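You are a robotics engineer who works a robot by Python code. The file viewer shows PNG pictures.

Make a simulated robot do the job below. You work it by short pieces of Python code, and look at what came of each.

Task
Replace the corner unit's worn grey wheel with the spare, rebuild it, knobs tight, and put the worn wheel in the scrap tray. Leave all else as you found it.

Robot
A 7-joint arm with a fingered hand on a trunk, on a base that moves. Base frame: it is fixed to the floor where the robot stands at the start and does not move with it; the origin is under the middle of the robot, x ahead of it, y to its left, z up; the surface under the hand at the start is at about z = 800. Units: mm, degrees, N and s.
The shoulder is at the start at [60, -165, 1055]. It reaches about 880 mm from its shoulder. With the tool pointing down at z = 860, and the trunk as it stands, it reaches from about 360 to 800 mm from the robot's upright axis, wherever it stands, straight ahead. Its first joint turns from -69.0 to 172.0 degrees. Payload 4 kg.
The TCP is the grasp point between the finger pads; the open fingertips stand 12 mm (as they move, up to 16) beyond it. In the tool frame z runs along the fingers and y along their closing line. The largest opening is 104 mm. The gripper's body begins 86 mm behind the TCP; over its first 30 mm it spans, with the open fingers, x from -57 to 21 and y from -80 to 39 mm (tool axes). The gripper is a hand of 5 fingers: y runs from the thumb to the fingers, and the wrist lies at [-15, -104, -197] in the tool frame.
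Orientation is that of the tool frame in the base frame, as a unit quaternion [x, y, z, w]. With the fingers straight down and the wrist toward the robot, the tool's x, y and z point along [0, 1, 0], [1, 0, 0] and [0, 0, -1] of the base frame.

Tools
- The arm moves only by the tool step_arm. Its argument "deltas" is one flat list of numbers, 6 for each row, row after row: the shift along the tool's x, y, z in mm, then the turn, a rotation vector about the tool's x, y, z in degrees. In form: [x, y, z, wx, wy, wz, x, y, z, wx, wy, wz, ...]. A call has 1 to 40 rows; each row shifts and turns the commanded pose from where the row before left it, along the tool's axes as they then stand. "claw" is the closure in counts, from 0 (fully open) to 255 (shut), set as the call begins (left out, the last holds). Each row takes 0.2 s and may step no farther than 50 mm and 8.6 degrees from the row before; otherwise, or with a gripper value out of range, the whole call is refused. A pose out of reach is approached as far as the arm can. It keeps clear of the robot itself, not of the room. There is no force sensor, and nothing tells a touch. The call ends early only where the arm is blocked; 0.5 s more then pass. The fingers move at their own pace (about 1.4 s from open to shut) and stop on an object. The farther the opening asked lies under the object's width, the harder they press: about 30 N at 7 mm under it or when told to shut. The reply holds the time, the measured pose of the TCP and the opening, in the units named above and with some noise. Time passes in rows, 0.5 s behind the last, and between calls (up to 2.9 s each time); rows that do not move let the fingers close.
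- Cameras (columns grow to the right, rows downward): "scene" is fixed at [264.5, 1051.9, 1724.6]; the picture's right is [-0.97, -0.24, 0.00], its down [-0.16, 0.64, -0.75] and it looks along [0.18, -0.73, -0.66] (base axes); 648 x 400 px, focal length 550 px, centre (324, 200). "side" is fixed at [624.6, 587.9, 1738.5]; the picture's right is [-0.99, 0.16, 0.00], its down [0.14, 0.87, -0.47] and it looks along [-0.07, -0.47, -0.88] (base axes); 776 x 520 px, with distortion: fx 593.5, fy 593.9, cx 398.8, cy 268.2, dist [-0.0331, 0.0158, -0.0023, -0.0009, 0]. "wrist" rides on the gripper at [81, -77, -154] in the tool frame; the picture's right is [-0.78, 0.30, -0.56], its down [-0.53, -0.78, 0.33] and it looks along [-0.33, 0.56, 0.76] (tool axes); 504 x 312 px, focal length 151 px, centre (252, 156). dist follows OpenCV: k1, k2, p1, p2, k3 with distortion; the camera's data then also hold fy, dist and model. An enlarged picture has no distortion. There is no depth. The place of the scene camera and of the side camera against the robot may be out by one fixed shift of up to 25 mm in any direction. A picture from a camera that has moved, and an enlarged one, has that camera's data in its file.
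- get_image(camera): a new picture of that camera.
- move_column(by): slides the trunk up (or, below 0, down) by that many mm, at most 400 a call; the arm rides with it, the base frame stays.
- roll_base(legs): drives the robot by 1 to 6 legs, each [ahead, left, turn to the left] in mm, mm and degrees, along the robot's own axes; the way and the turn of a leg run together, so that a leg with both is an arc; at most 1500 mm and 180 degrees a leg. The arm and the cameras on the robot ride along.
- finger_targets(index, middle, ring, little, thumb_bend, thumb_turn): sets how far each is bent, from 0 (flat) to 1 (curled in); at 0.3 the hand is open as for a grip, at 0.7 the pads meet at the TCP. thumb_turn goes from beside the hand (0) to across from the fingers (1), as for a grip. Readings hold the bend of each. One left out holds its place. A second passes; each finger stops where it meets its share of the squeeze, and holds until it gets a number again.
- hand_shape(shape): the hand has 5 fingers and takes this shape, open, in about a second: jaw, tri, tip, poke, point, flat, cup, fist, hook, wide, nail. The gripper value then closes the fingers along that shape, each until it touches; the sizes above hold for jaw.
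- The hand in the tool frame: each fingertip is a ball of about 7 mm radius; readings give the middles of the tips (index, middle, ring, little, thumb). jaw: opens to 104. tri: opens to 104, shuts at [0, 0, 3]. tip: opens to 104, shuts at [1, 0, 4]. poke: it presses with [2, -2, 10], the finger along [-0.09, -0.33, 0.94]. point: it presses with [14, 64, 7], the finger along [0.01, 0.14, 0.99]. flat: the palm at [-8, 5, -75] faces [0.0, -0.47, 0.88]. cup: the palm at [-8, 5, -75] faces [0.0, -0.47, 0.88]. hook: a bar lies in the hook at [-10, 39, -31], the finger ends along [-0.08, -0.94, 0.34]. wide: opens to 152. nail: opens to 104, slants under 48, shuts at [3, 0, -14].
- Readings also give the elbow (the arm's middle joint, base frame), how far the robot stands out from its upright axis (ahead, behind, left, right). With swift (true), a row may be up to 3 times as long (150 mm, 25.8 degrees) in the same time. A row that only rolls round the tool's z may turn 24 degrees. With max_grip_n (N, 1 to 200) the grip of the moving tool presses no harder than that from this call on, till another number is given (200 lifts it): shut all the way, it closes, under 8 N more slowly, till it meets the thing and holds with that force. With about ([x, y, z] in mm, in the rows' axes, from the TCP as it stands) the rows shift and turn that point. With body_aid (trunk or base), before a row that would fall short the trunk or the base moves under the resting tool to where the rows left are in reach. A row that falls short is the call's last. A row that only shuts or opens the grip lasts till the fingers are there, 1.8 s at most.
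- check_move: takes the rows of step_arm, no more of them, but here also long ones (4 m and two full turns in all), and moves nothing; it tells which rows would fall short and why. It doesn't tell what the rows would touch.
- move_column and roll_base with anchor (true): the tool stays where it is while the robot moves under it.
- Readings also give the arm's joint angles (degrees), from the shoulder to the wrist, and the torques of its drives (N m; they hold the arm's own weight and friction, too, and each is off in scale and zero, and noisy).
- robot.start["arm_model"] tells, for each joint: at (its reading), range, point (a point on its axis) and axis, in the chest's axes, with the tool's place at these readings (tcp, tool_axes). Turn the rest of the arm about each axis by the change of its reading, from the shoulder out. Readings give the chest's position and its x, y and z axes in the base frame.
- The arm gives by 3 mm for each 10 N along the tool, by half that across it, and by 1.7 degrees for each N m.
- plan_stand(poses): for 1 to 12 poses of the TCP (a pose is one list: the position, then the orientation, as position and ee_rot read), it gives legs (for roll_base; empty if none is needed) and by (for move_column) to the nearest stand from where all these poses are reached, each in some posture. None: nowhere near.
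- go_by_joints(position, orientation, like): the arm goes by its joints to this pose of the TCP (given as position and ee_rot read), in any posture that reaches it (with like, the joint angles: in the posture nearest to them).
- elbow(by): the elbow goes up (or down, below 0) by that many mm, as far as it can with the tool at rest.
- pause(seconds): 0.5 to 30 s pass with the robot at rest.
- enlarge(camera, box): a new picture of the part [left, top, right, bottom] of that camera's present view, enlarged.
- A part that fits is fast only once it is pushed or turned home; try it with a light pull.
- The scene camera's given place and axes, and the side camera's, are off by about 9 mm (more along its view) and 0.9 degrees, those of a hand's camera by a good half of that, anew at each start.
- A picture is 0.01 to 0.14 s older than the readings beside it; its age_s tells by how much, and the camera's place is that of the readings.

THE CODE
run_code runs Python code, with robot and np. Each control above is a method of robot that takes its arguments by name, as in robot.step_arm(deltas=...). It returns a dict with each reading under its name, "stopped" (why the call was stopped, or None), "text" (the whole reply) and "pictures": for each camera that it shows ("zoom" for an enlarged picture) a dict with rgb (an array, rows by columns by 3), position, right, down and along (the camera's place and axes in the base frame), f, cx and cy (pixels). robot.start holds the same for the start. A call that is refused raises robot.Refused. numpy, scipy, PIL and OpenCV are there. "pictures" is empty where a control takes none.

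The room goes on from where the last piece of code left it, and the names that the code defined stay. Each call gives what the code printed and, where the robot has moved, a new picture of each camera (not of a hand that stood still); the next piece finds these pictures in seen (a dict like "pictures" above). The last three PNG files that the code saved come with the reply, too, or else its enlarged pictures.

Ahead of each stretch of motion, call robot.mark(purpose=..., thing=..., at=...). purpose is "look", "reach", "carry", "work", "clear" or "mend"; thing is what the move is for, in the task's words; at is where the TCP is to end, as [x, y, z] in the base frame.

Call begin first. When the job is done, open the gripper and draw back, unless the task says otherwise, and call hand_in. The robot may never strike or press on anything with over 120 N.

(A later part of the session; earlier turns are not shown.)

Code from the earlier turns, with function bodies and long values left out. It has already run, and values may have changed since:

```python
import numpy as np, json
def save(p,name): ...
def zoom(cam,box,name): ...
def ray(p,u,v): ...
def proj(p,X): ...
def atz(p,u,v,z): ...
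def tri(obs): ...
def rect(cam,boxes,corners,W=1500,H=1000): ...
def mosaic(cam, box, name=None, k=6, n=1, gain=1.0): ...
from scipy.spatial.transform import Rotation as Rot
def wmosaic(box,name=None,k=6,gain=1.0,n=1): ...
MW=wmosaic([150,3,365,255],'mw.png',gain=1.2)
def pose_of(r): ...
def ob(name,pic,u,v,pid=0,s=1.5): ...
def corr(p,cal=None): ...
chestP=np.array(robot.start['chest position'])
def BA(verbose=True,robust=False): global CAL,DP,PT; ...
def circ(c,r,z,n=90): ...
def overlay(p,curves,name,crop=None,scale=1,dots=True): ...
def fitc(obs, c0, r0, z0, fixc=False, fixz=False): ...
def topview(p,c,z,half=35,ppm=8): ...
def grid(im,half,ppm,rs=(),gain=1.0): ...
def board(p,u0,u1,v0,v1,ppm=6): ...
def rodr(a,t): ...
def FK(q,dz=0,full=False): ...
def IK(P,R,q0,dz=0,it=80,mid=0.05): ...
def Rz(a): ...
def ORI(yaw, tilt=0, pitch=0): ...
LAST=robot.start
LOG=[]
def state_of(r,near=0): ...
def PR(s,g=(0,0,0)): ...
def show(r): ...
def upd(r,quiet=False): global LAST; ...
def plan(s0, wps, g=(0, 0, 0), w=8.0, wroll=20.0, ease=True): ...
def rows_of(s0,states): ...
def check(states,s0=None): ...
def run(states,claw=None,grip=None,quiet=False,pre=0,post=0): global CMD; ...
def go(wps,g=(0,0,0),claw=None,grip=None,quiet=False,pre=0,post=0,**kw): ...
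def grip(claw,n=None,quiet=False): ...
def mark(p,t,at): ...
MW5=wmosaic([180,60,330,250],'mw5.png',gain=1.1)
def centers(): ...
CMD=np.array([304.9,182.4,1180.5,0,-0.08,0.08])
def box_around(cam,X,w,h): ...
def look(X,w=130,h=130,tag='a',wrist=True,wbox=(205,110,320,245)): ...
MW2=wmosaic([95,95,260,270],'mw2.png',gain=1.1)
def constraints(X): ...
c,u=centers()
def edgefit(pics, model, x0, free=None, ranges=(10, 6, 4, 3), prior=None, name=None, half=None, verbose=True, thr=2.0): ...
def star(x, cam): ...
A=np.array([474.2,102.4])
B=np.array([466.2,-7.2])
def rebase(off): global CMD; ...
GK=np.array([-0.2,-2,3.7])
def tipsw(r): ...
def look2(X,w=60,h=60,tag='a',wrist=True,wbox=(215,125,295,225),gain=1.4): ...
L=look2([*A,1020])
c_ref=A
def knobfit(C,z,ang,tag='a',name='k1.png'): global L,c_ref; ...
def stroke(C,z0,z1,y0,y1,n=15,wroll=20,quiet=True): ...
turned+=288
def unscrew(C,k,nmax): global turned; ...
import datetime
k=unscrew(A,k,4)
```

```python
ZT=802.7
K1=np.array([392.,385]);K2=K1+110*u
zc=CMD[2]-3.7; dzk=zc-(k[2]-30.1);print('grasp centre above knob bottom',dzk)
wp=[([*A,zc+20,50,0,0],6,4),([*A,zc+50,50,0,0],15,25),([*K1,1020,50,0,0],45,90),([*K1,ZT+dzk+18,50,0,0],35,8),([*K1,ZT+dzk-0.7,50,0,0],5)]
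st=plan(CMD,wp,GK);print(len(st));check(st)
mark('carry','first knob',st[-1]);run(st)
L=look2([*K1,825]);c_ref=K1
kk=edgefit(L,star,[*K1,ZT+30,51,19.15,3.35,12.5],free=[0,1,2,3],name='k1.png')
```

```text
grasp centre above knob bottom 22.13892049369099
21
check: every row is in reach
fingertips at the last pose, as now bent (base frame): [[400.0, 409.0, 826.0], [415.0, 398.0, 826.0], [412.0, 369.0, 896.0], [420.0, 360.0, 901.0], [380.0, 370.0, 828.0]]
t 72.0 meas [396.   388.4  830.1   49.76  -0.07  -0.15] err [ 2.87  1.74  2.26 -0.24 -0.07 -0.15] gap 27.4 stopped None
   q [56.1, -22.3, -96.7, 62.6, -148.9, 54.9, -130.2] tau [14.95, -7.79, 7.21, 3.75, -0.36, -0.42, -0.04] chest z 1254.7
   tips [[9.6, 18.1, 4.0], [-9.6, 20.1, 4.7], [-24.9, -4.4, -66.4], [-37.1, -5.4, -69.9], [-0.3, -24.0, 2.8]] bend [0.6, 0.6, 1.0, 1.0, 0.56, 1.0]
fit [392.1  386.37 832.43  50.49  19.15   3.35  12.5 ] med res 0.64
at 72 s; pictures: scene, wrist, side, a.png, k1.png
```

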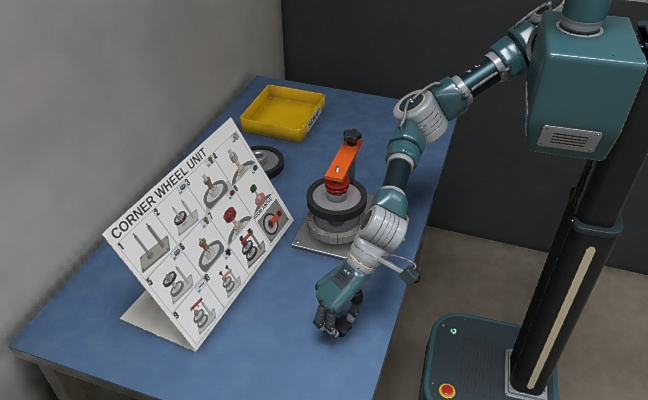

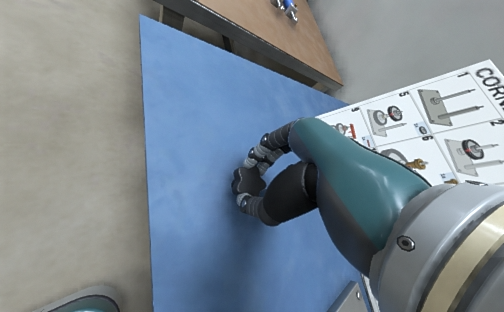

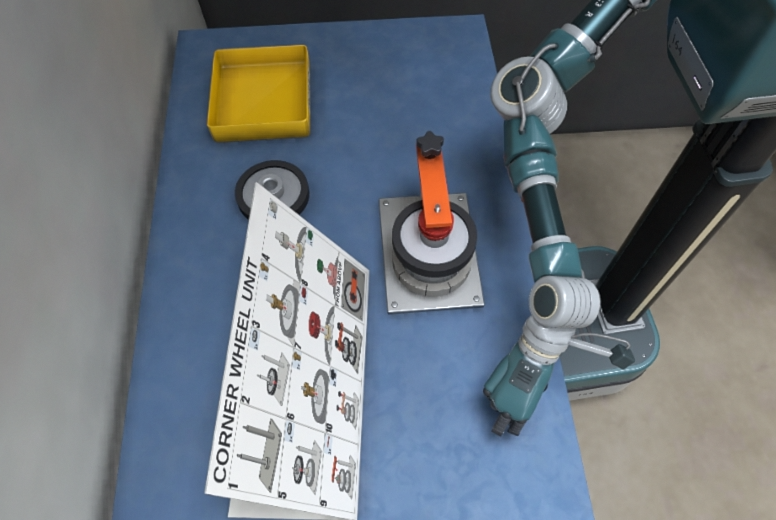

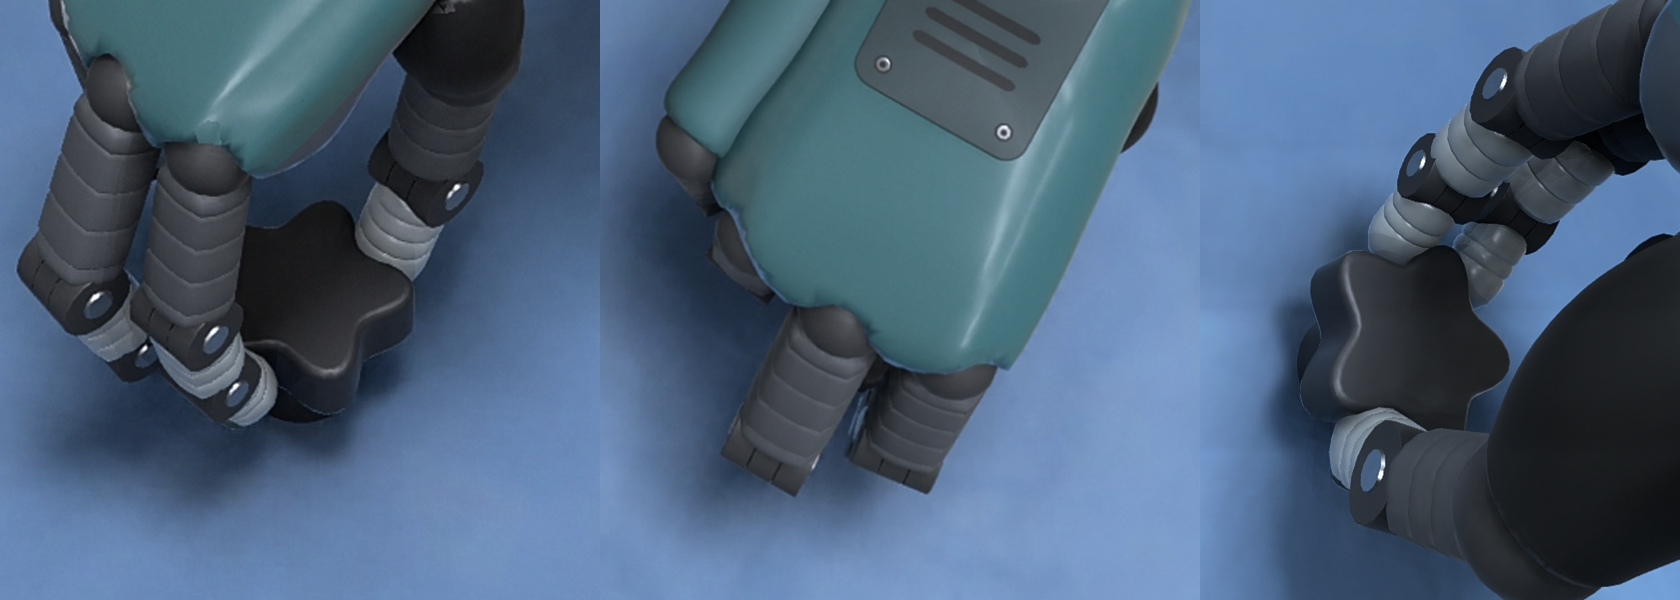

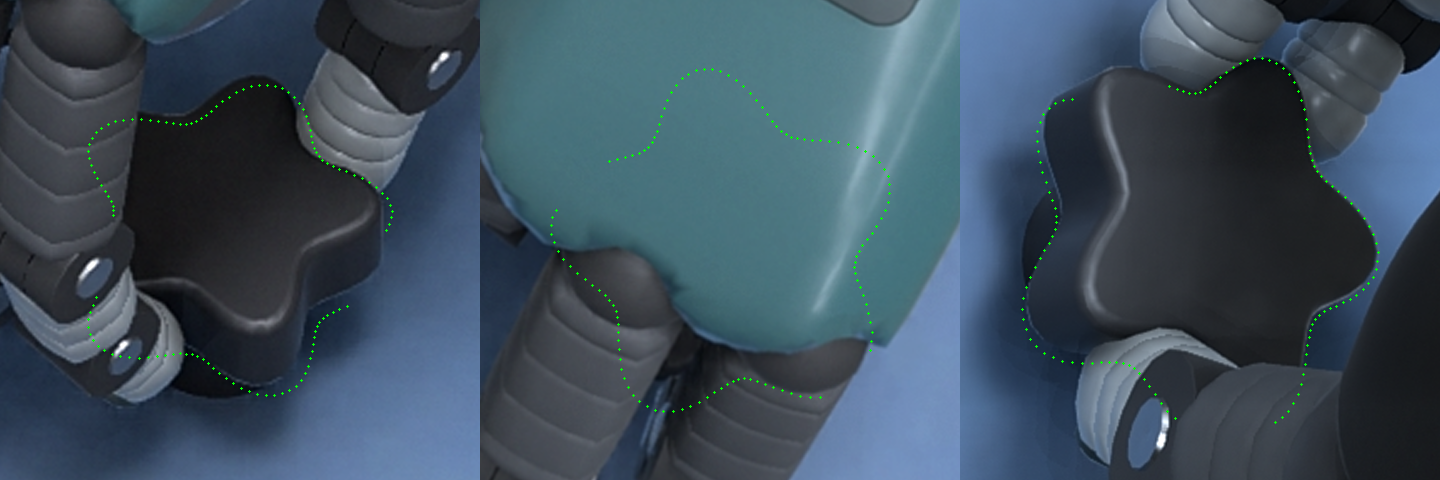

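```python
def star_top(x,cam): return star(x,cam)
kk=edgefit([L[0],L[2]],star,[394,386.5,834,51,19.15,3.35,12.5],free=[0,1,2,3],name='k1.png',ranges=(8,5,3,2))
def wcam_in_tool(p,r):
    P,R=pose_of(r);Rc=np.stack([p['right'],p['down'],p['along']],1)
    return R.T@(p['position']-P),Rot.from_matrix(R.T@Rc).as_rotvec(degrees=True)
print(wcam_in_tool(L[2],LAST));print(wcam_in_tool(MW2,LOG[2]),wcam_in_tool(MW5,LOG[1]),wcam_in_tool(MW,robot.start))
print(LAST['elbow'])
for r in LOG[2:]:
    P=FK(r['joint angles'],r['chest position'][2]-chestP[2])[0];print(np.array(r['position'])-P,r['chest position'],r['chest axes'][2])
```

```text
fit [392.98 387.09 833.93  52.56  19.15   3.35  12.5 ] med res 0.4
(array([  81.56,  -77.16, -154.4 ]), array([-38.54,  38.61, 143.63]))
(array([  80.4 ,  -76.35, -156.12]), array([-38.66,  38.47, 143.61])) (array([  79.58,  -76.92, -154.8 ]), array([-38.56,  38.49, 143.59])) (array([  81.08,  -75.72, -155.91]), array([-38.52,  38.49, 143.53]))
[314.7, -18.6, 1080.2]
[ 3.13 -0.19 -2.77] [3.9, -1.6, 1256.2] [0.0032, -0.0005, 1.0]
[ 3.76  0.27 -1.24] [5.0, -1.3, 1254.3] [0.0033, -0.0005, 1.0]
[ 4.89  0.28 -1.57] [4.9, -0.2, 1254.9] [0.0037, -0.0003, 1.0]
[ 4.26  0.72 -1.06] [3.6, -1.1, 1257.3] [0.0035, -0.0011, 1.0]
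[ 4.43 -0.92 -1.34] [3.5, -0.9, 1255.3] [0.0031, -0.0012, 1.0]
[ 2.64 -0.34 -1.9 ] [3.3, -1.4, 1257.9] [0.0024, -0.0009, 1.0]
[ 2.66 -1.22 -0.38] [3.7, -1.1, 1251.9] [0.0031, -0.0013, 1.0]
[ 3.92 -0.84 -2.65] [3.7, -1.0, 1257.1] [0.0027, -0.0006, 1.0]
[ 2.73 -0.01 -3.52] [3.6, -0.9, 1256.0] [0.0031, -0.0012, 1.0]
[ 3.86 -0.92 -2.07] [3.1, -0.7, 1255.8] [0.0027, -0.0011, 1.0]
[ 2.45 -0.51 -0.95] [3.7, -1.7, 1257.5] [0.0031, -0.0013, 1.0]
[ 4.92 -2.12 -1.29] [3.4, -1.4, 1256.5] [0.0029, -0.0014, 1.0]
[ 3.98 -1.44 -1.6 ] [3.9, -2.8, 1256.6] [0.0029, -0.0014, 1.0]
[ 3.92 -1.44 -1.81] [3.8, -3.1, 1257.0] [0.0029, -0.0016, 1.0]
[ 3.38  0.62 -0.82] [2.3, 1.6, 1254.7] [0.0023, 0.0007, 1.0]
at 72 s; pictures: k1.png
```

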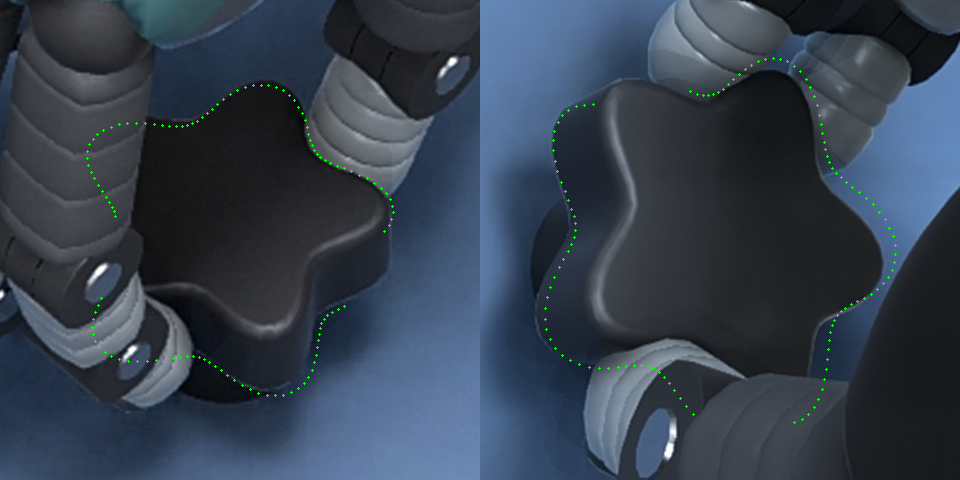

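```python
def plan(s0,wps,g=(0,0,0),w=8.0,wroll=20.0,ease=True):
    s0=np.array(s0,float).copy();s0[:3]+=ORI(*s0[3:])@np.array(g,float)
    S=[s0]+[np.array(x[0],float) for x in wps];V=[x[1] for x in wps];Bl=[x[2] if len(x)>2 else 0 for x in wps]
    L=lambda a,b:max(np.linalg.norm((b-a)[:3]),1.0*np.abs((b-a)[3:]).max(),1e-6)
    dense=[S[0]];vs=[];cur=S[0]
    for i in range(1,len(S)):
        if i<len(S)-1 and Bl[i-1]>0:
            fa=min(Bl[i-1]/L(S[i-1],S[i]),.5 if i>1 else .9);fb=min(Bl[i-1]/L(S[i],S[i+1]),.5 if i<len(S)-2 else .9)
            a=S[i]+(S[i-1]-S[i])*fa;b=S[i]+(S[i+1]-S[i])*fb
        else: a=b=S[i]
        for t in np.linspace(0,1,61)[1:]: dense.append(cur+(a-cur)*t);vs.append(V[i-1])
        if a is not b:
            for t in np.linspace(0,1,31)[1:]: dense.append((1-t)**2*a+2*t*(1-t)*S[i]+t*t*b);vs.append(V[i-1]*(1-t)+V[i]*t)
        cur=b
    D=np.array(dense);PRs=[PR(s,g) for s in D]
    pure=np.abs(D[:,4:]).max()<1e-6
    dp=np.array([np.linalg.norm(PRs[i+1][0]-PRs[i][0]) for i in range(len(D)-1)])
    da=np.array([np.degrees(Rot.from_matrix(PRs[i][1].T@PRs[i+1][1]).magnitude()) for i in range(len(D)-1)])
    dt=np.maximum(dp/np.array(vs),da/(wroll if pure else w))+1e-9
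    T=np.concatenate([[0],np.cumsum(dt)]);tot=T[-1]
    ra=min(2.0,tot) if ease else 0
    n=max(1,int(np.ceil(tot+ra)));tt=np.arange(1,n+1)*(tot+ra)/n
    if ra>0: tt=np.where(tt<ra,tt**2/(2*ra),np.where(tt>tot,tot-(tot+ra-tt)**2/(2*ra),tt-ra/2))
    out=np.stack([np.interp(tt,T,D[:,k]) for k in range(6)],1)
    for o in out: o[:3]=PR(o,g)[0]
    return out
def here(g=(0,0,0)):
    s=CMD.copy();s[:3]+=ORI(*s[3:])@np.array(g,float);return s
def up(s,dz): s=np.array(s,float).copy();s[2]+=dz;return s
h=here(GK);KPICK1=up(h,-1)
mark('clear','first knob',up(CMD,60))
go([(up(h,-1),5)],GK,claw=110,ease=False,quiet=True)
wp=[(up(h,60),25,30),([400,300,1080,20,0,0],45,100),([*B,1085,-200,0,0],40,35),([*B,1040,-237.6,0,0],20,8),([*B,1013.6,-237.6,0,0],8)]
st=plan(CMD,wp,GK,wroll=18);print(len(st));check(st)
mark('reach','knob on the post',st[-1]);run(st)
L=look2([*B,1020]);c_ref=B
print(tipsw(LAST))
```

```text
26
check: every row is in reach
fingertips at the last pose, as now bent (base frame): [[439.0, 22.0, 1014.0], [453.0, 31.0, 1014.0], [490.0, 2.0, 1074.0], [500.0, 8.0, 1081.0], [485.0, -37.0, 1015.0]]
Traceback (most recent call last):
  File "code30", line 36, in <module>
    mark('reach','knob on the post',st[-1]);run(st)
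                                            ~~~^^^^
  File "code15", line 65, in run
    r=robot.step_arm(deltas=rows_of(CMD,ch).ravel().tolist(),**kw)
Refused: row 7 steps farther than a row can; nothing moved
at 74 s; pictures: scene, wrist, side
```

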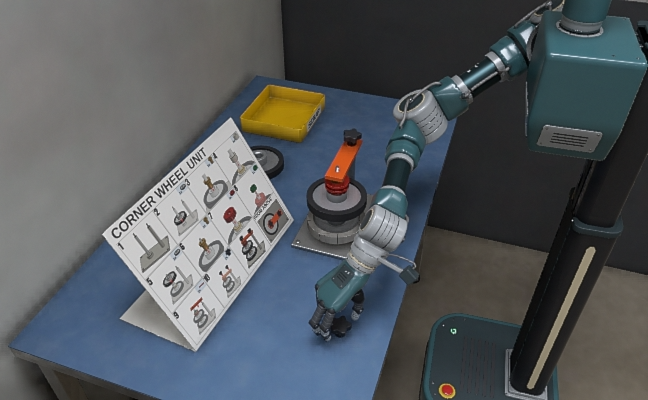

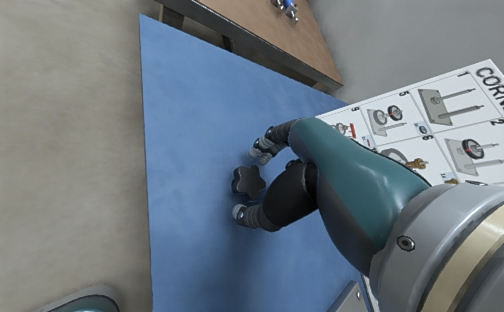

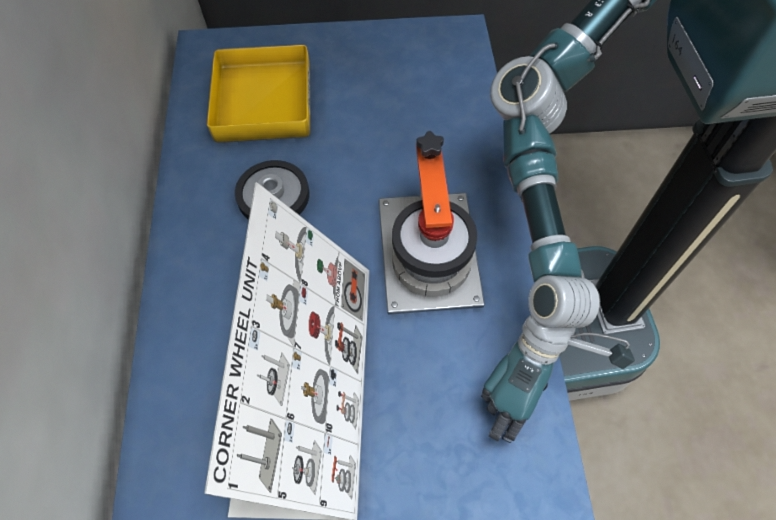

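```python
print(rows_of(CMD,st)[5:8])
wp=[(up(h,50),25,25),([400,300,1080,-20,0,0],45,100),([*B,1080,-205,0,0],40,30),([*B,1036,-237.6,0,0],20,6),([*B,1013.6,-237.6,0,0],8)]
st=plan(CMD,wp,GK,wroll=8.5);print(len(st));check(st)
mark('reach','knob on the post',st[-1]);run(st)
L=look2([*B,1020]);c_ref=B
print(tipsw(LAST))
```

```text
[[-14.93  -9.99 -40.64   0.     0.     6.28]
 [-20.7   -9.92 -37.03   0.     0.    10.26]
 [-29.47  -7.03 -27.5    0.     0.    16.71]]
41
check: would fall short: row 5, 6, 7, 8, 9, 10, 11 (row 5: joint 2 at its end (1 is at the shoulder); short by 21.0 mm and 7.0 degrees; another posture of the arm reaches the last pose; with body_aid the robot looks for a place from which the rows are in reach)
fingertips at the last pose, as now bent (base frame): [[439.0, 22.0, 1014.0], [453.0, 31.0, 1014.0], [490.0, 2.0, 1074.0], [500.0, 8.0, 1081.0], [485.0, -37.0, 1015.0]]
t 76.2 meas [ 402.3   329.4  1006.1  -354.32    0.      0.  ] err [ -62.66  335.02  -11.2  -116.72    0.      0.  ] gap 59.3 stopped None
   q [80.1, -23.6, -91.1, 81.2, -136.2, 96.6, -83.6] tau [14.79, -1.81, 8.13, 0.97, -0.76, 0.1, -0.13] chest z 1252.1
   tips [[8.1, 36.3, 4.0], [-9.0, 37.3, 4.1], [-24.7, -7.3, -54.5], [-36.2, -8.6, -62.4], [0.6, -37.8, 3.3]] bend [0.47, 0.47, 0.95, 0.96, 0.48, 1.0]
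[[ 437.62  341.05 1002.1 ]
 [ 440.31  324.13 1002.  ]
 [ 364.63  326.26 1002.8 ]]
at 76 s; pictures: scene, wrist, side, a.png
```

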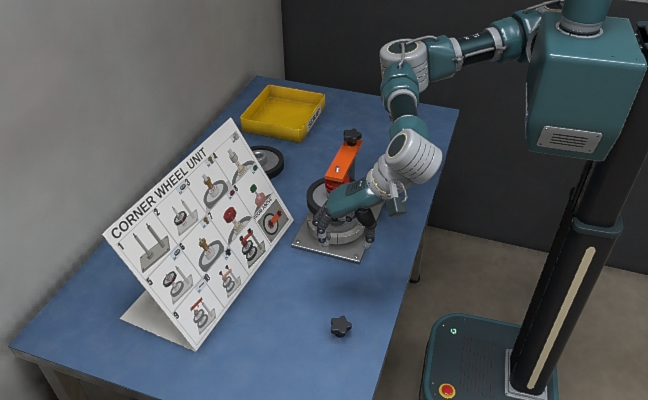

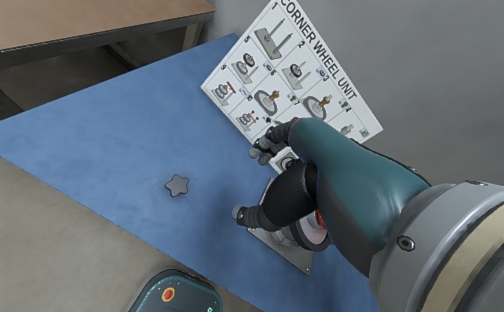

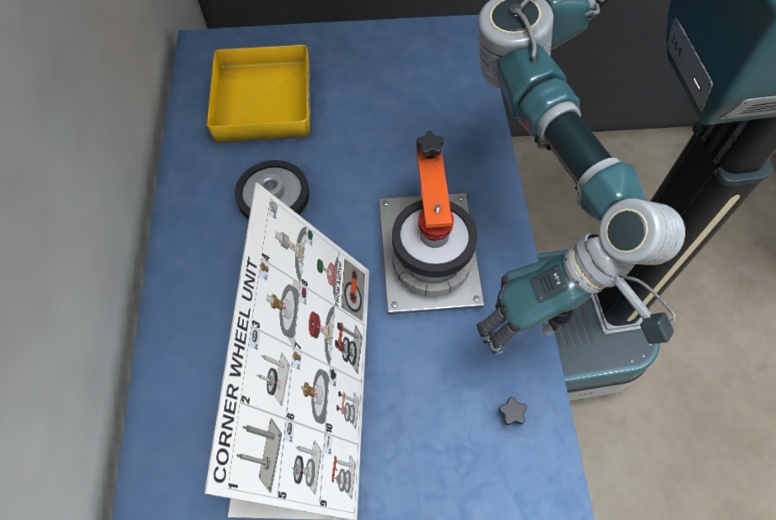

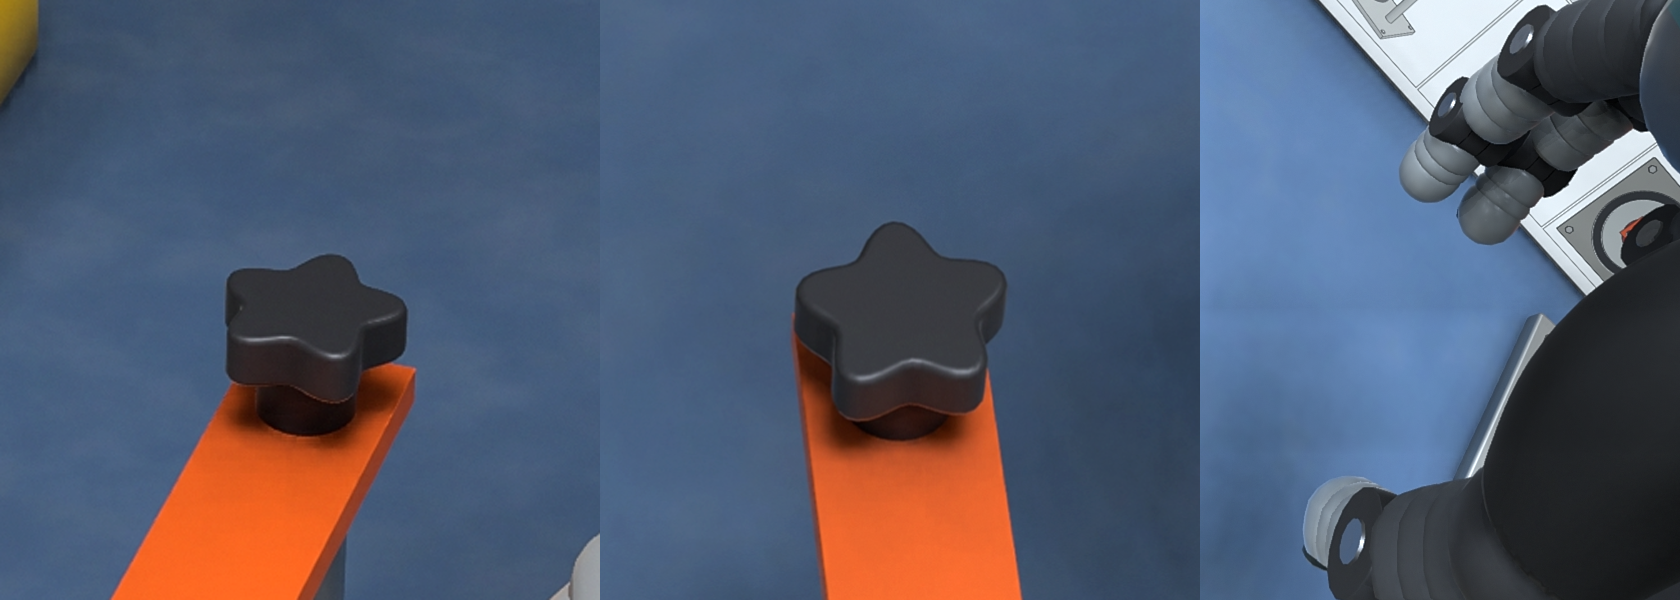

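```python
for r in LOG[-2:]: print(r['text']);print('--');print({k:v for k,v in r.items() if k not in('text',)})
```

```text
clock: 75.9
position: [402.3, 329.5, 1006.2]
ee_rot: [0.672, 0.741, 0.001, 0.0]
finger_gap: 59.3
shape: tri
bend: [0.47, 0.47, 0.95, 0.96, 0.48, 1.0]
fingertips: [[8.1, 36.3, 4.0], [-9.0, 37.3, 4.1], [-24.7, -7.3, -54.5], [-36.2, -8.6, -62.4], [0.6, -37.8, 3.3]]
joint angles: [80.1, -23.6, -91.1, 81.2, -136.2, 96.6, -83.5]
joint torques: [15.59, -3.09, 8.35, 0.52, -0.53, 0.25, -0.08]
elbow: [357.1, -9.8, 1200.3]
out of reach, approached as far as the arm can: row 9 (row 9: joint 2 at its end (1 is at the shoulder); short by 22.0 mm and 8.0 degrees)
joints allow a turn about the tool's z of: [0.0, -80.0]
trunk travel left (down, up): [-750.0, 160.0]
robot x, y, heading: [1.4, 2.3, 0.0]
stands out: [472.0, 240.0, 358.0, 240.0]
chest position: [2.5, 0.7, 1252.1]
chest axes: [[1.0, 0.0, -0.0024], [0.0, 1.0, -0.0007], [0.0024, 0.0007, 1.0]]
--
{'stopped': None, 'clock': 75.9, 'position': [402.3, 329.5, 1006.2], 'ee_rot': [0.672, 0.741, 0.001, 0.0], 'finger_gap': 59.3, 'shape': 'tri', 'bend': [0.47, 0.47, 0.95, 0.96, 0.48, 1.0], 'fingertips': [[8.1, 36.3, 4.0], [-9.0, 37.3, 4.1], [-24.7, -7.3, -54.5], [-36.2, -8.6, -62.4], [0.6, -37.8, 3.3]], 'joint angles': [80.1, -23.6, -91.1, 81.2, -136.2, 96.6, -83.5], 'joint torques': [15.59, -3.09, 8.35, 0.52, -0.53, 0.25, -0.08], 'elbow': [357.1, -9.8, 1200.3], 'out of reach, approached as far as the arm can': 'row 9 (row 9: joint 2 at its end (1 is at the shoulder); short by 22.0 mm and 8.0 degrees)', "joints allow a turn about the tool's z of": [0.0, -80.0], 'trunk travel left (down, up)': [-750.0, 160.0], 'robot x, y, heading': [1.4, 2.3, 0.0], 'stands out': [472.0, 240.0, 358.0, 240.0], 'chest position': [2.5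, 0.7, 1252.1], 'chest axes': [[1.0, 0.0, -0.0024], [0.0, 1.0, -0.0007], [0.0024, 0.0007, 1.0]]}
clock: 76.2
position: [402.3, 329.4, 1006.1]
ee_rot: [0.671, 0.741, 0.0, 0.0]
finger_gap: 59.3
shape: tri
bend: [0.47, 0.47, 0.95, 0.96, 0.48, 1.0]
fingertips: [[8.1, 36.3, 4.0], [-9.0, 37.3, 4.1], [-24.7, -7.3, -54.5], [-36.2, -8.6, -62.4], [0.6, -37.8, 3.3]]
joint angles: [80.1, -23.6, -91.1, 81.2, -136.2, 96.6, -83.6]
joint torques: [14.79, -1.81, 8.13, 0.97, -0.76, 0.1, -0.13]
elbow: [357.1, -9.8, 1200.3]
out of reach, approached as far as the arm can: row 1 (row 1: joint 2 at its end (1 is at the shoulder); short by 14.0 mm and 8.0 degrees)
joints allow a turn about the tool's z of: [0.0, -80.0]
trunk travel left (down, up): [-750.0, 160.0]
robot x, y, heading: [1.4, 2.3, 0.0]
stands out: [472.0, 240.0, 358.0, 240.0]
chest position: [2.4, 0.7, 1252.1]
chest axes: [[1.0, 0.0, -0.0023], [0.0, 1.0, -0.0006], [0.0023, 0.0006, 1.0]]
--
{'stopped': None, 'clock': 76.2, 'position': [402.3, 329.4, 1006.1], 'ee_rot': [0.671, 0.741, 0.0, 0.0], 'finger_gap': 59.3, 'shape': 'tri', 'bend': [0.47, 0.47, 0.95, 0.96, 0.48, 1.0], 'fingertips': [[8.1, 36.3, 4.0], [-9.0, 37.3, 4.1], [-24.7, -7.3, -54.5], [-36.2, -8.6, -62.4], [0.6, -37.8, 3.3]], 'joint angles': [80.1, -23.6, -91.1, 81.2, -136.2, 96.6, -83.6], 'joint torques': [14.79, -1.81, 8.13, 0.97, -0.76, 0.1, -0.13], 'elbow': [357.1, -9.8, 1200.3], 'out of reach, approached as far as the arm can': 'row 1 (row 1: joint 2 at its end (1 is at the shoulder); short by 14.0 mm and 8.0 degrees)', "joints allow a turn about the tool's z of": [0.0, -80.0], 'trunk travel left (down, up)': [-750.0, 160.0], 'robot x, y, heading': [1.4, 2.3, 0.0], 'stands out': [472.0, 240.0, 358.0, 240.0], 'chest position': [2.4, 0.7, 1252.1], 'chest axes': [[1.0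, 0.0, -0.0023], [0.0, 1.0, -0.0006], [0.0023, 0.0006, 1.0]]}
at 76 s; pictures: none, as the robot has not moved
```

```python
def check(states,s0=None,quiet=False):
    s0=CMD if s0 is None else s0
    k=int(np.ceil(len(states)/40));st=list(states[::-1][::k][::-1])
    r=robot.check_move(deltas=rows_of(s0,st).ravel().tolist());ok=r['text'].startswith('every row is in reach')
    if not ok or not quiet: print('check:',r['text'].split('\n')[0])
    return ok
def run(states,claw=None,grip=None,quiet=False,pre=0,post=0,tol=7):
    global CMD
    states=[CMD.copy()]*pre+list(states);states+= [states[-1]]*post
    if not check(states,quiet=True): raise RuntimeError('not in reach; nothing moved')
    nch=int(np.ceil(len(states)/40));per=int(np.ceil(len(states)/nch))
    for i in range(0,len(states),per):
        ch=states[i:i+per];kw={}
        if claw is not None and i==0: kw['claw']=int(claw)
        if grip is not None and i==0: kw['max_grip_n']=grip
        r=robot.step_arm(deltas=rows_of(CMD,ch).ravel().tolist(),**kw)
        CMD=np.array(ch[-1],float);upd(r,quiet or i+per<len(states))
        if r['stopped'] or 'out of reach' in r['text']:
            print('STOPPED',r['text']);CMD=state_of(r,CMD[3]);raise RuntimeError('stopped')
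        if np.linalg.norm(np.array(r['position'])-CMD[:3])>tol: show(r);raise RuntimeError('off the commanded pose')
    return r
CMD=state_of(LAST,0);CMD[4:]=0;CMD[:3]-=[1,0.5,0.5];print(CMD)
wp=[([450,190,1078,-25,0,0],40,80),([*B,1078,-205,0,0],40,30),([*B,1036,-237.6,0,0],20,6),([*B,1013.6,-237.6,0,0],8)]
st=plan(CMD,wp,GK,wroll=8.5);print(len(st))
mark('reach','knob on the post',st[-1]);run(st[:-4])
L=look2([*B,1020]);c_ref=B
print(tipsw(LAST),here(GK))
```

```text
[ 401.3   328.9  1005.6     5.68    0.      0.  ]
34
t 83.5 meas [ 462.6    -4.   1044.3  -234.36    0.     -0.36] err [-2.26  1.7   0.08 -0.34  0.   -0.36] gap 59.3 stopped None
   q [107.0, 31.1, -115.9, 93.7, -37.1, 63.2, 96.4] tau [18.45, -1.02, 8.45, -1.63, 0.92, 0.12, -0.12] chest z 1253.6
   tips [[8.1, 36.3, 4.0], [-9.0, 37.3, 4.1], [-24.7, -7.3, -54.5], [-36.2, -8.6, -62.4], [0.6, -37.8, 3.3]] bend [0.47, 0.47, 0.95, 0.96, 0.48, 1.0]
[[ 434.85   20.8  1040.53]
 [ 448.17   31.58 1040.44]
 [ 484.12  -35.05 1040.76]] [ 466.2    -7.2  1040.52 -234.02    0.      0.  ]
at 84 s; pictures: scene, wrist, side, a.png
```

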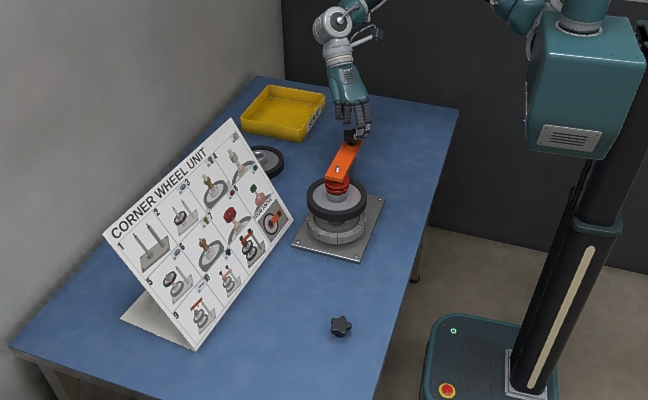

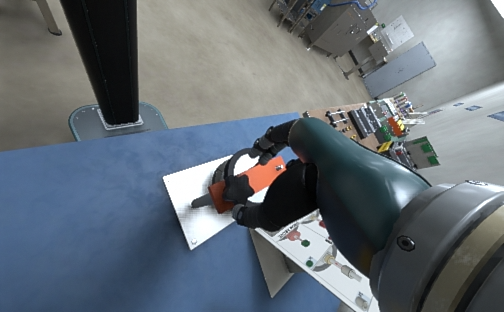

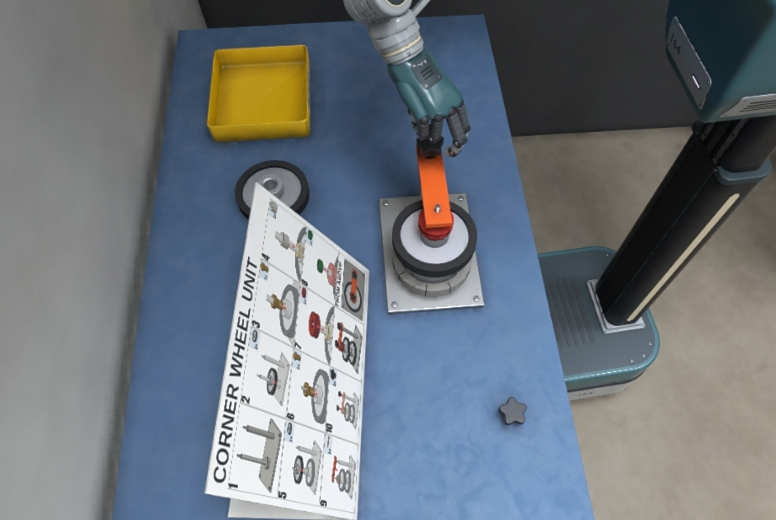

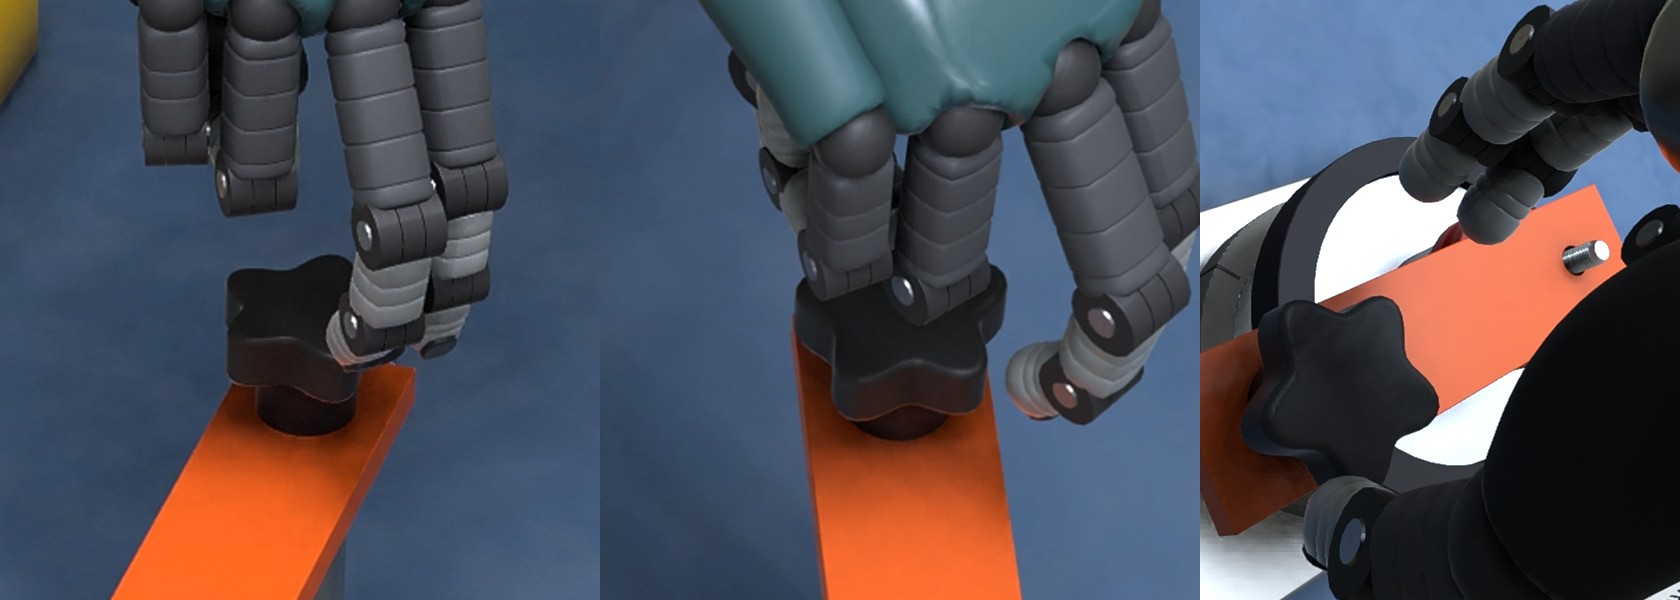

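```python
CT=np.array([80.7,-76.6,-155.3]);CR=Rot.from_rotvec([-38.57,38.51,143.59],degrees=True).as_matrix()
def tcp_cam(p=None):
    if p is None: p=robot.get_image(camera='wrist')['pictures']['wrist']
    Rc=np.stack([p['right'],p['down'],p['along']],1);U,_,Vt=np.linalg.svd(Rc);R=U@Vt@CR.T
    return state_of({'position':p['position']-R@CT,'ee_rot':Rot.from_matrix(R).as_quat()},CMD[3])
print(tcp_cam()-CMD)
rebase([-1.5,1.3,-0.5,-0.2,0,0])
go([([*B,1030,-237.6,0,0],12,6),([*B,1013.6,-237.6,0,0],8)],GK,quiet=True);print(tcp_cam()-CMD)
mark('work','knob on the post',[*B,1019])
grip(255,30)
go([([*B,1013.8,-215,0,0],8,10),([*B,1014.8,52,0,0],8)],GK,wroll=15)
k=knobfit(B,1021.7,50);turned=k[3]+237.6
```

```text
[-4.31  1.99 -0.75 -0.4   0.08 -0.21]
[ 0.34  1.77  0.68 -0.16 -0.44 -0.34]
t 87.0 meas [ 465.2    -4.1  1018.1  -237.73   -0.46   -0.34] err [ 0.24  1.52  0.8  -0.13 -0.46 -0.34] gap 24.9 stopped None
   q [104.8, 31.6, -117.3, 94.4, -38.8, 58.7, 97.5] tau [18.88, -2.19, 8.78, -0.48, 1.23, -0.15, -0.04] chest z 1254.9
   tips [[9.4, 18.6, 4.8], [-9.8, 18.8, 3.1], [-25.8, -6.7, -60.5], [-36.3, -6.6, -67.0], [0.2, -25.4, 3.4]] bend [0.61, 0.62, 0.99, 1.0, 0.56, 1.0]
t 91.9 meas [ 467.9    -7.3  1019.     52.08   -0.07   -0.15] err [ 0.63 -1.8   0.5   0.08 -0.07 -0.15] gap 20.7 stopped None
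   q [114.1, 38.7, -125.9, 120.7, -109.6, 31.6, -139.0] tau [17.45, -4.44, 10.81, -1.33, -0.18, -2.47, 0.17] chest z 1255.0
   tips [[9.8, 16.1, 3.1], [-11.2, 15.9, 3.6], [-24.4, -4.5, -64.4], [-37.8, -5.8, -70.0], [-1.4, -22.1, 2.4]] bend [0.63, 0.63, 1.0, 1.0, 0.58, 1.0]
fit [ 466.45   -7.2  1021.47   53.76   19.15    3.35   12.5 ] med res 0.45
at 92 s; pictures: scene, wrist, side, a.png, k1.png
```

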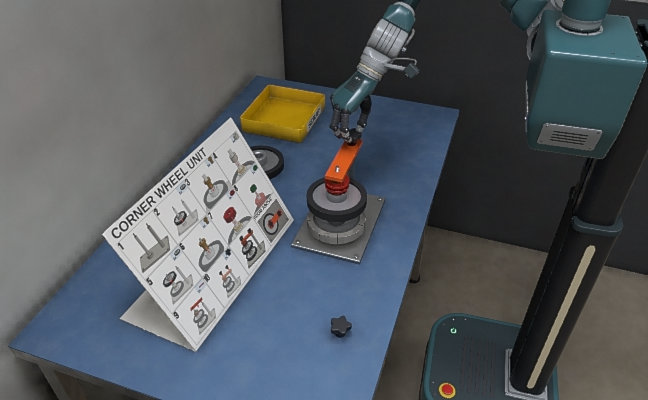

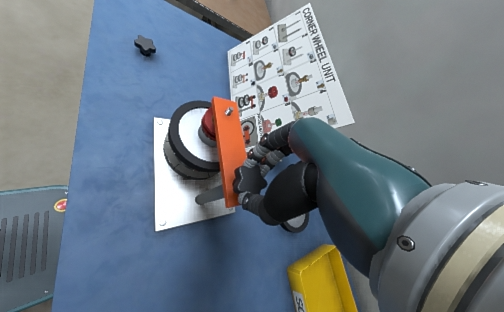

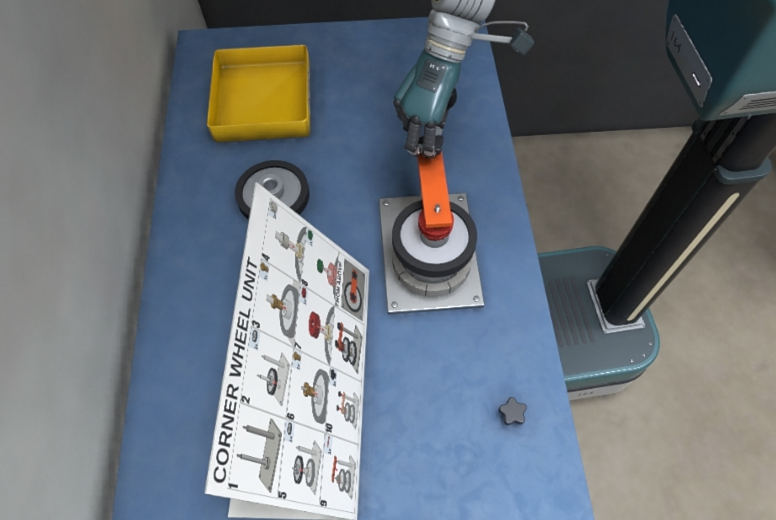

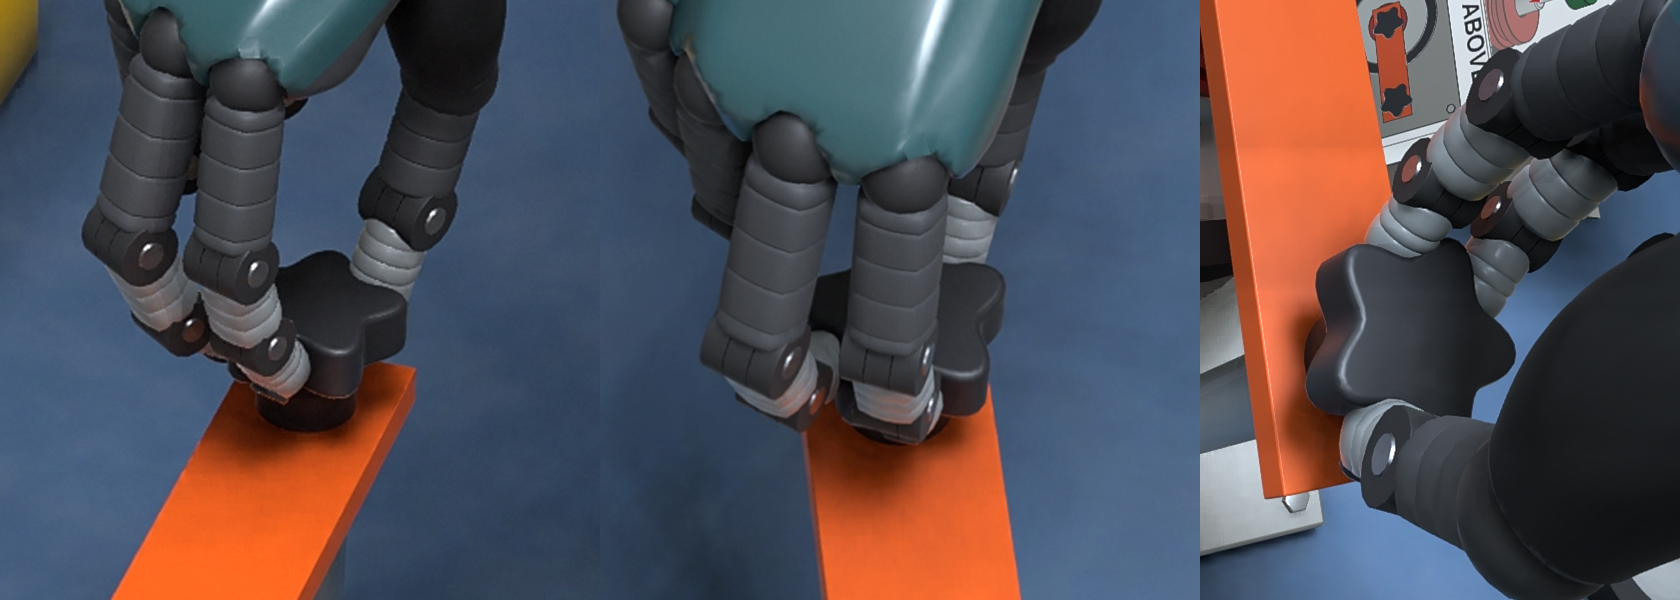

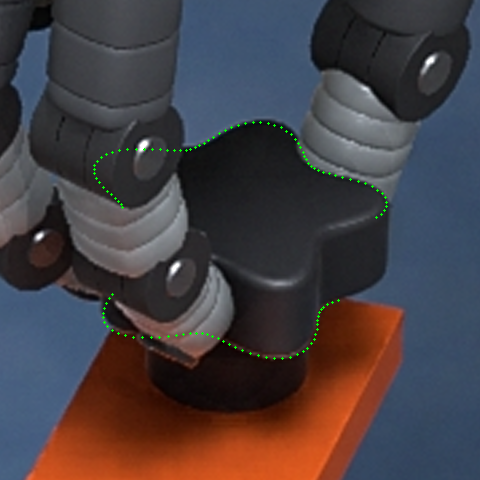

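```python
for i in range(4):
    z0=k[2]-7.3;a0=k[3];last=i==3
    stroke(B,z0,z0+(3.3 if last else 1.2),a0-288,64 if last else 54)
    k2=knobfit(B,k[2]+1,60 if last else 51)
    turned+=k2[3]-a0+288;d=k2[2]-k[2];k=k2
    print('turned',round(turned),'rise',d.round(2),'gap',LAST['finger_gap'],'err',state_of(LAST,50)-CMD)
    if not 0.55<d<1.5 or abs(k[3]-CMD[3])>12: break
```

```text
fit [ 466.19   -7.2  1022.69   57.41   19.15    3.35   12.5 ] med res 0.44
turned 583 rise 1.22 gap 26.9 err [ 1.79  2.46  0.43  0.11 -0.11 -0.4 ]
fit [ 466.38   -7.2  1023.48   55.45   19.15    3.35   12.5 ] med res 0.45
turned 869 rise 0.79 gap 30.6 err [ 1.29  1.16  2.51 -0.   -0.26 -0.32]
fit [ 466.44   -7.2  1024.53   55.29   19.15    3.35   12.5 ] med res 0.49
turned 1157 rise 1.05 gap 27.1 err [ 2.59  1.56  2.32 -0.25 -0.54 -0.18]
fit [ 464.86   -7.2  1026.4    67.24   19.15    3.35   12.5 ] med res 0.44
turned 1457 rise 1.87 gap 24.1 err [ 1.8   0.31  2.87  0.23 -0.67 -0.15]
at 131 s; pictures: scene, wrist, side, a.png, k1.png
```

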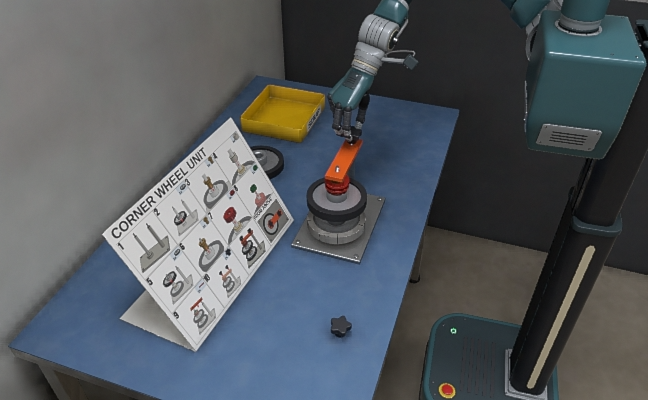

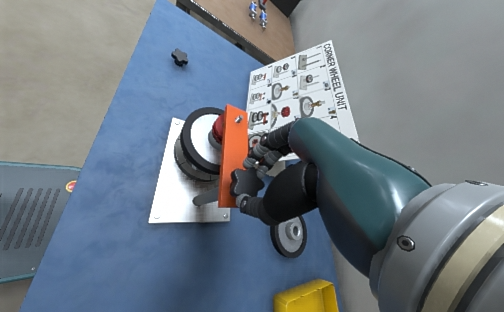

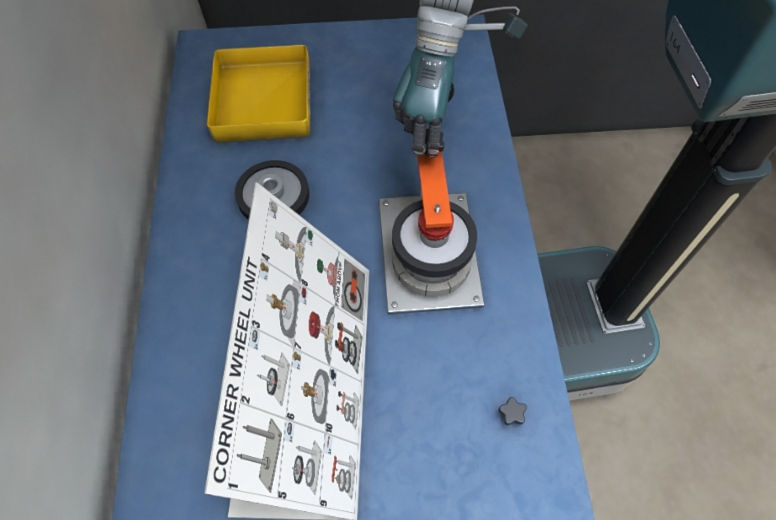

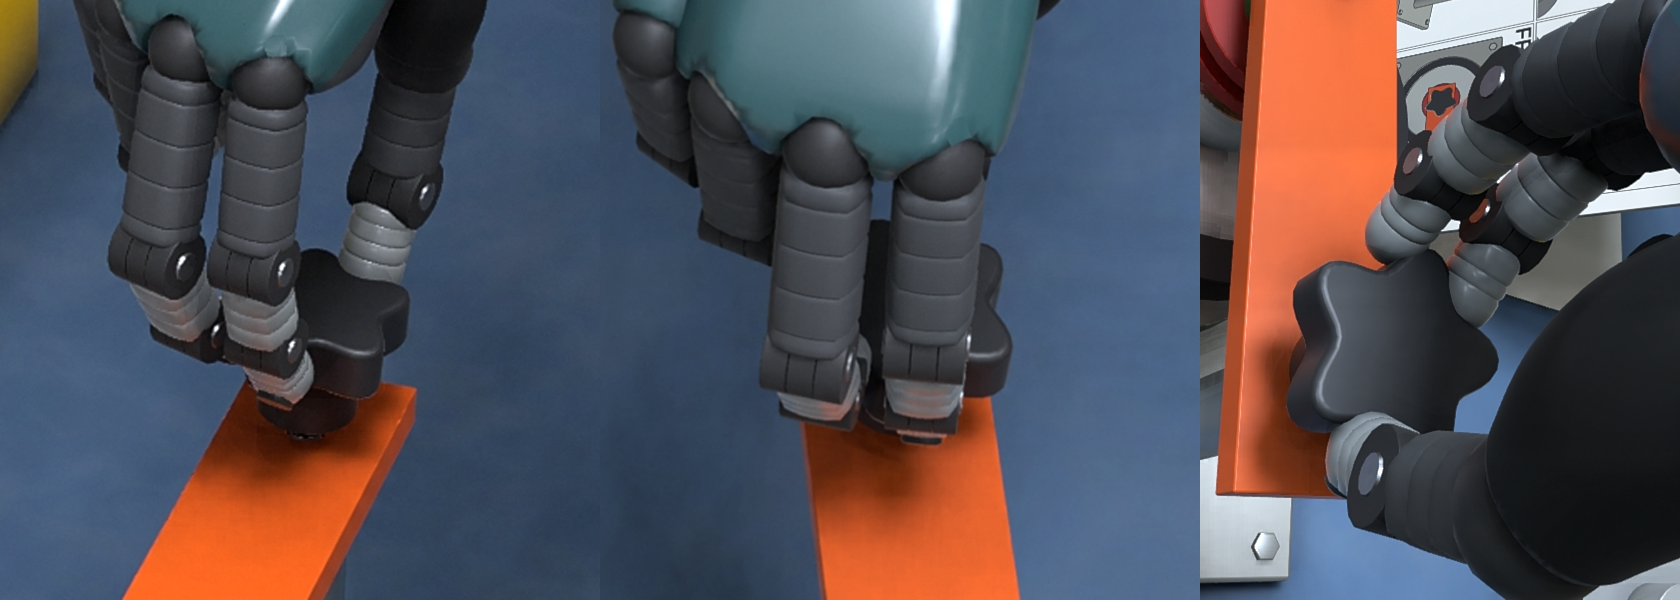

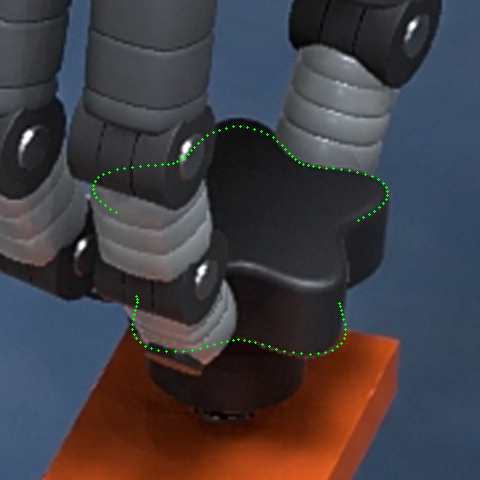

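```python
print(tcp_cam()-CMD)
rebase([1.6,0.8,2.4])
h=here(GK);print(h)
c_ref=K1;Lk=look2([*K1,830],wrist=False,tag='b')
k1=edgefit(Lk,star,[393,387,833,51,19.15,3.35,12.5],free=[0,1,2,3],name='k2.png')
K1=k1[:2];K2=K1+110*np.array([np.cos(np.radians(-40)),np.sin(np.radians(-40))])
mark('carry','second knob',[*K2,ZT+30])
go([([*B,h[2]+4,64,0,0],4,2),([*B,h[2]+24,64,0,0],8)],GK)
L=look2([*B,1045]);c_ref=B
kk=edgefit([L[0],L[2]],star,[*B,1050.5,66,19.15,3.35,12.5],free=[0,1,2,3],name='k1.png')
```

```text
[ 1.2   0.88  2.79  0.18 -0.49 -0.09]
[ 467.8    -6.4  1022.93   64.      0.      0.  ]
fit [395.05 385.28 830.66  49.15  19.15   3.35  12.5 ] med res 0.44
t 132.8 meas [ 463.9    -4.2  1051.3    63.98   -0.06   -0.25] err [-3.    1.11  0.67 -0.02 -0.06 -0.25] gap 26.2 stopped None
   q [114.6, 41.9, -120.4, 118.1, -86.0, 33.2, -170.3] tau [16.42, -1.42, 8.27, -1.79, 0.06, -0.81, -0.09] chest z 1254.2
   tips [[8.7, 20.6, 3.6], [-10.2, 14.3, 2.8], [-25.0, -5.3, -65.5], [-36.6, -6.0, -70.0], [1.9, -25.0, 3.2]] bend [0.6, 0.65, 1.0, 1.0, 0.56, 1.0]
fit [ 465.58   -6.19 1051.89   66.77   19.15    3.35   12.5 ] med res 0.54
at 133 s; pictures: scene, wrist, side, k2.png, a.png, k1.png
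```

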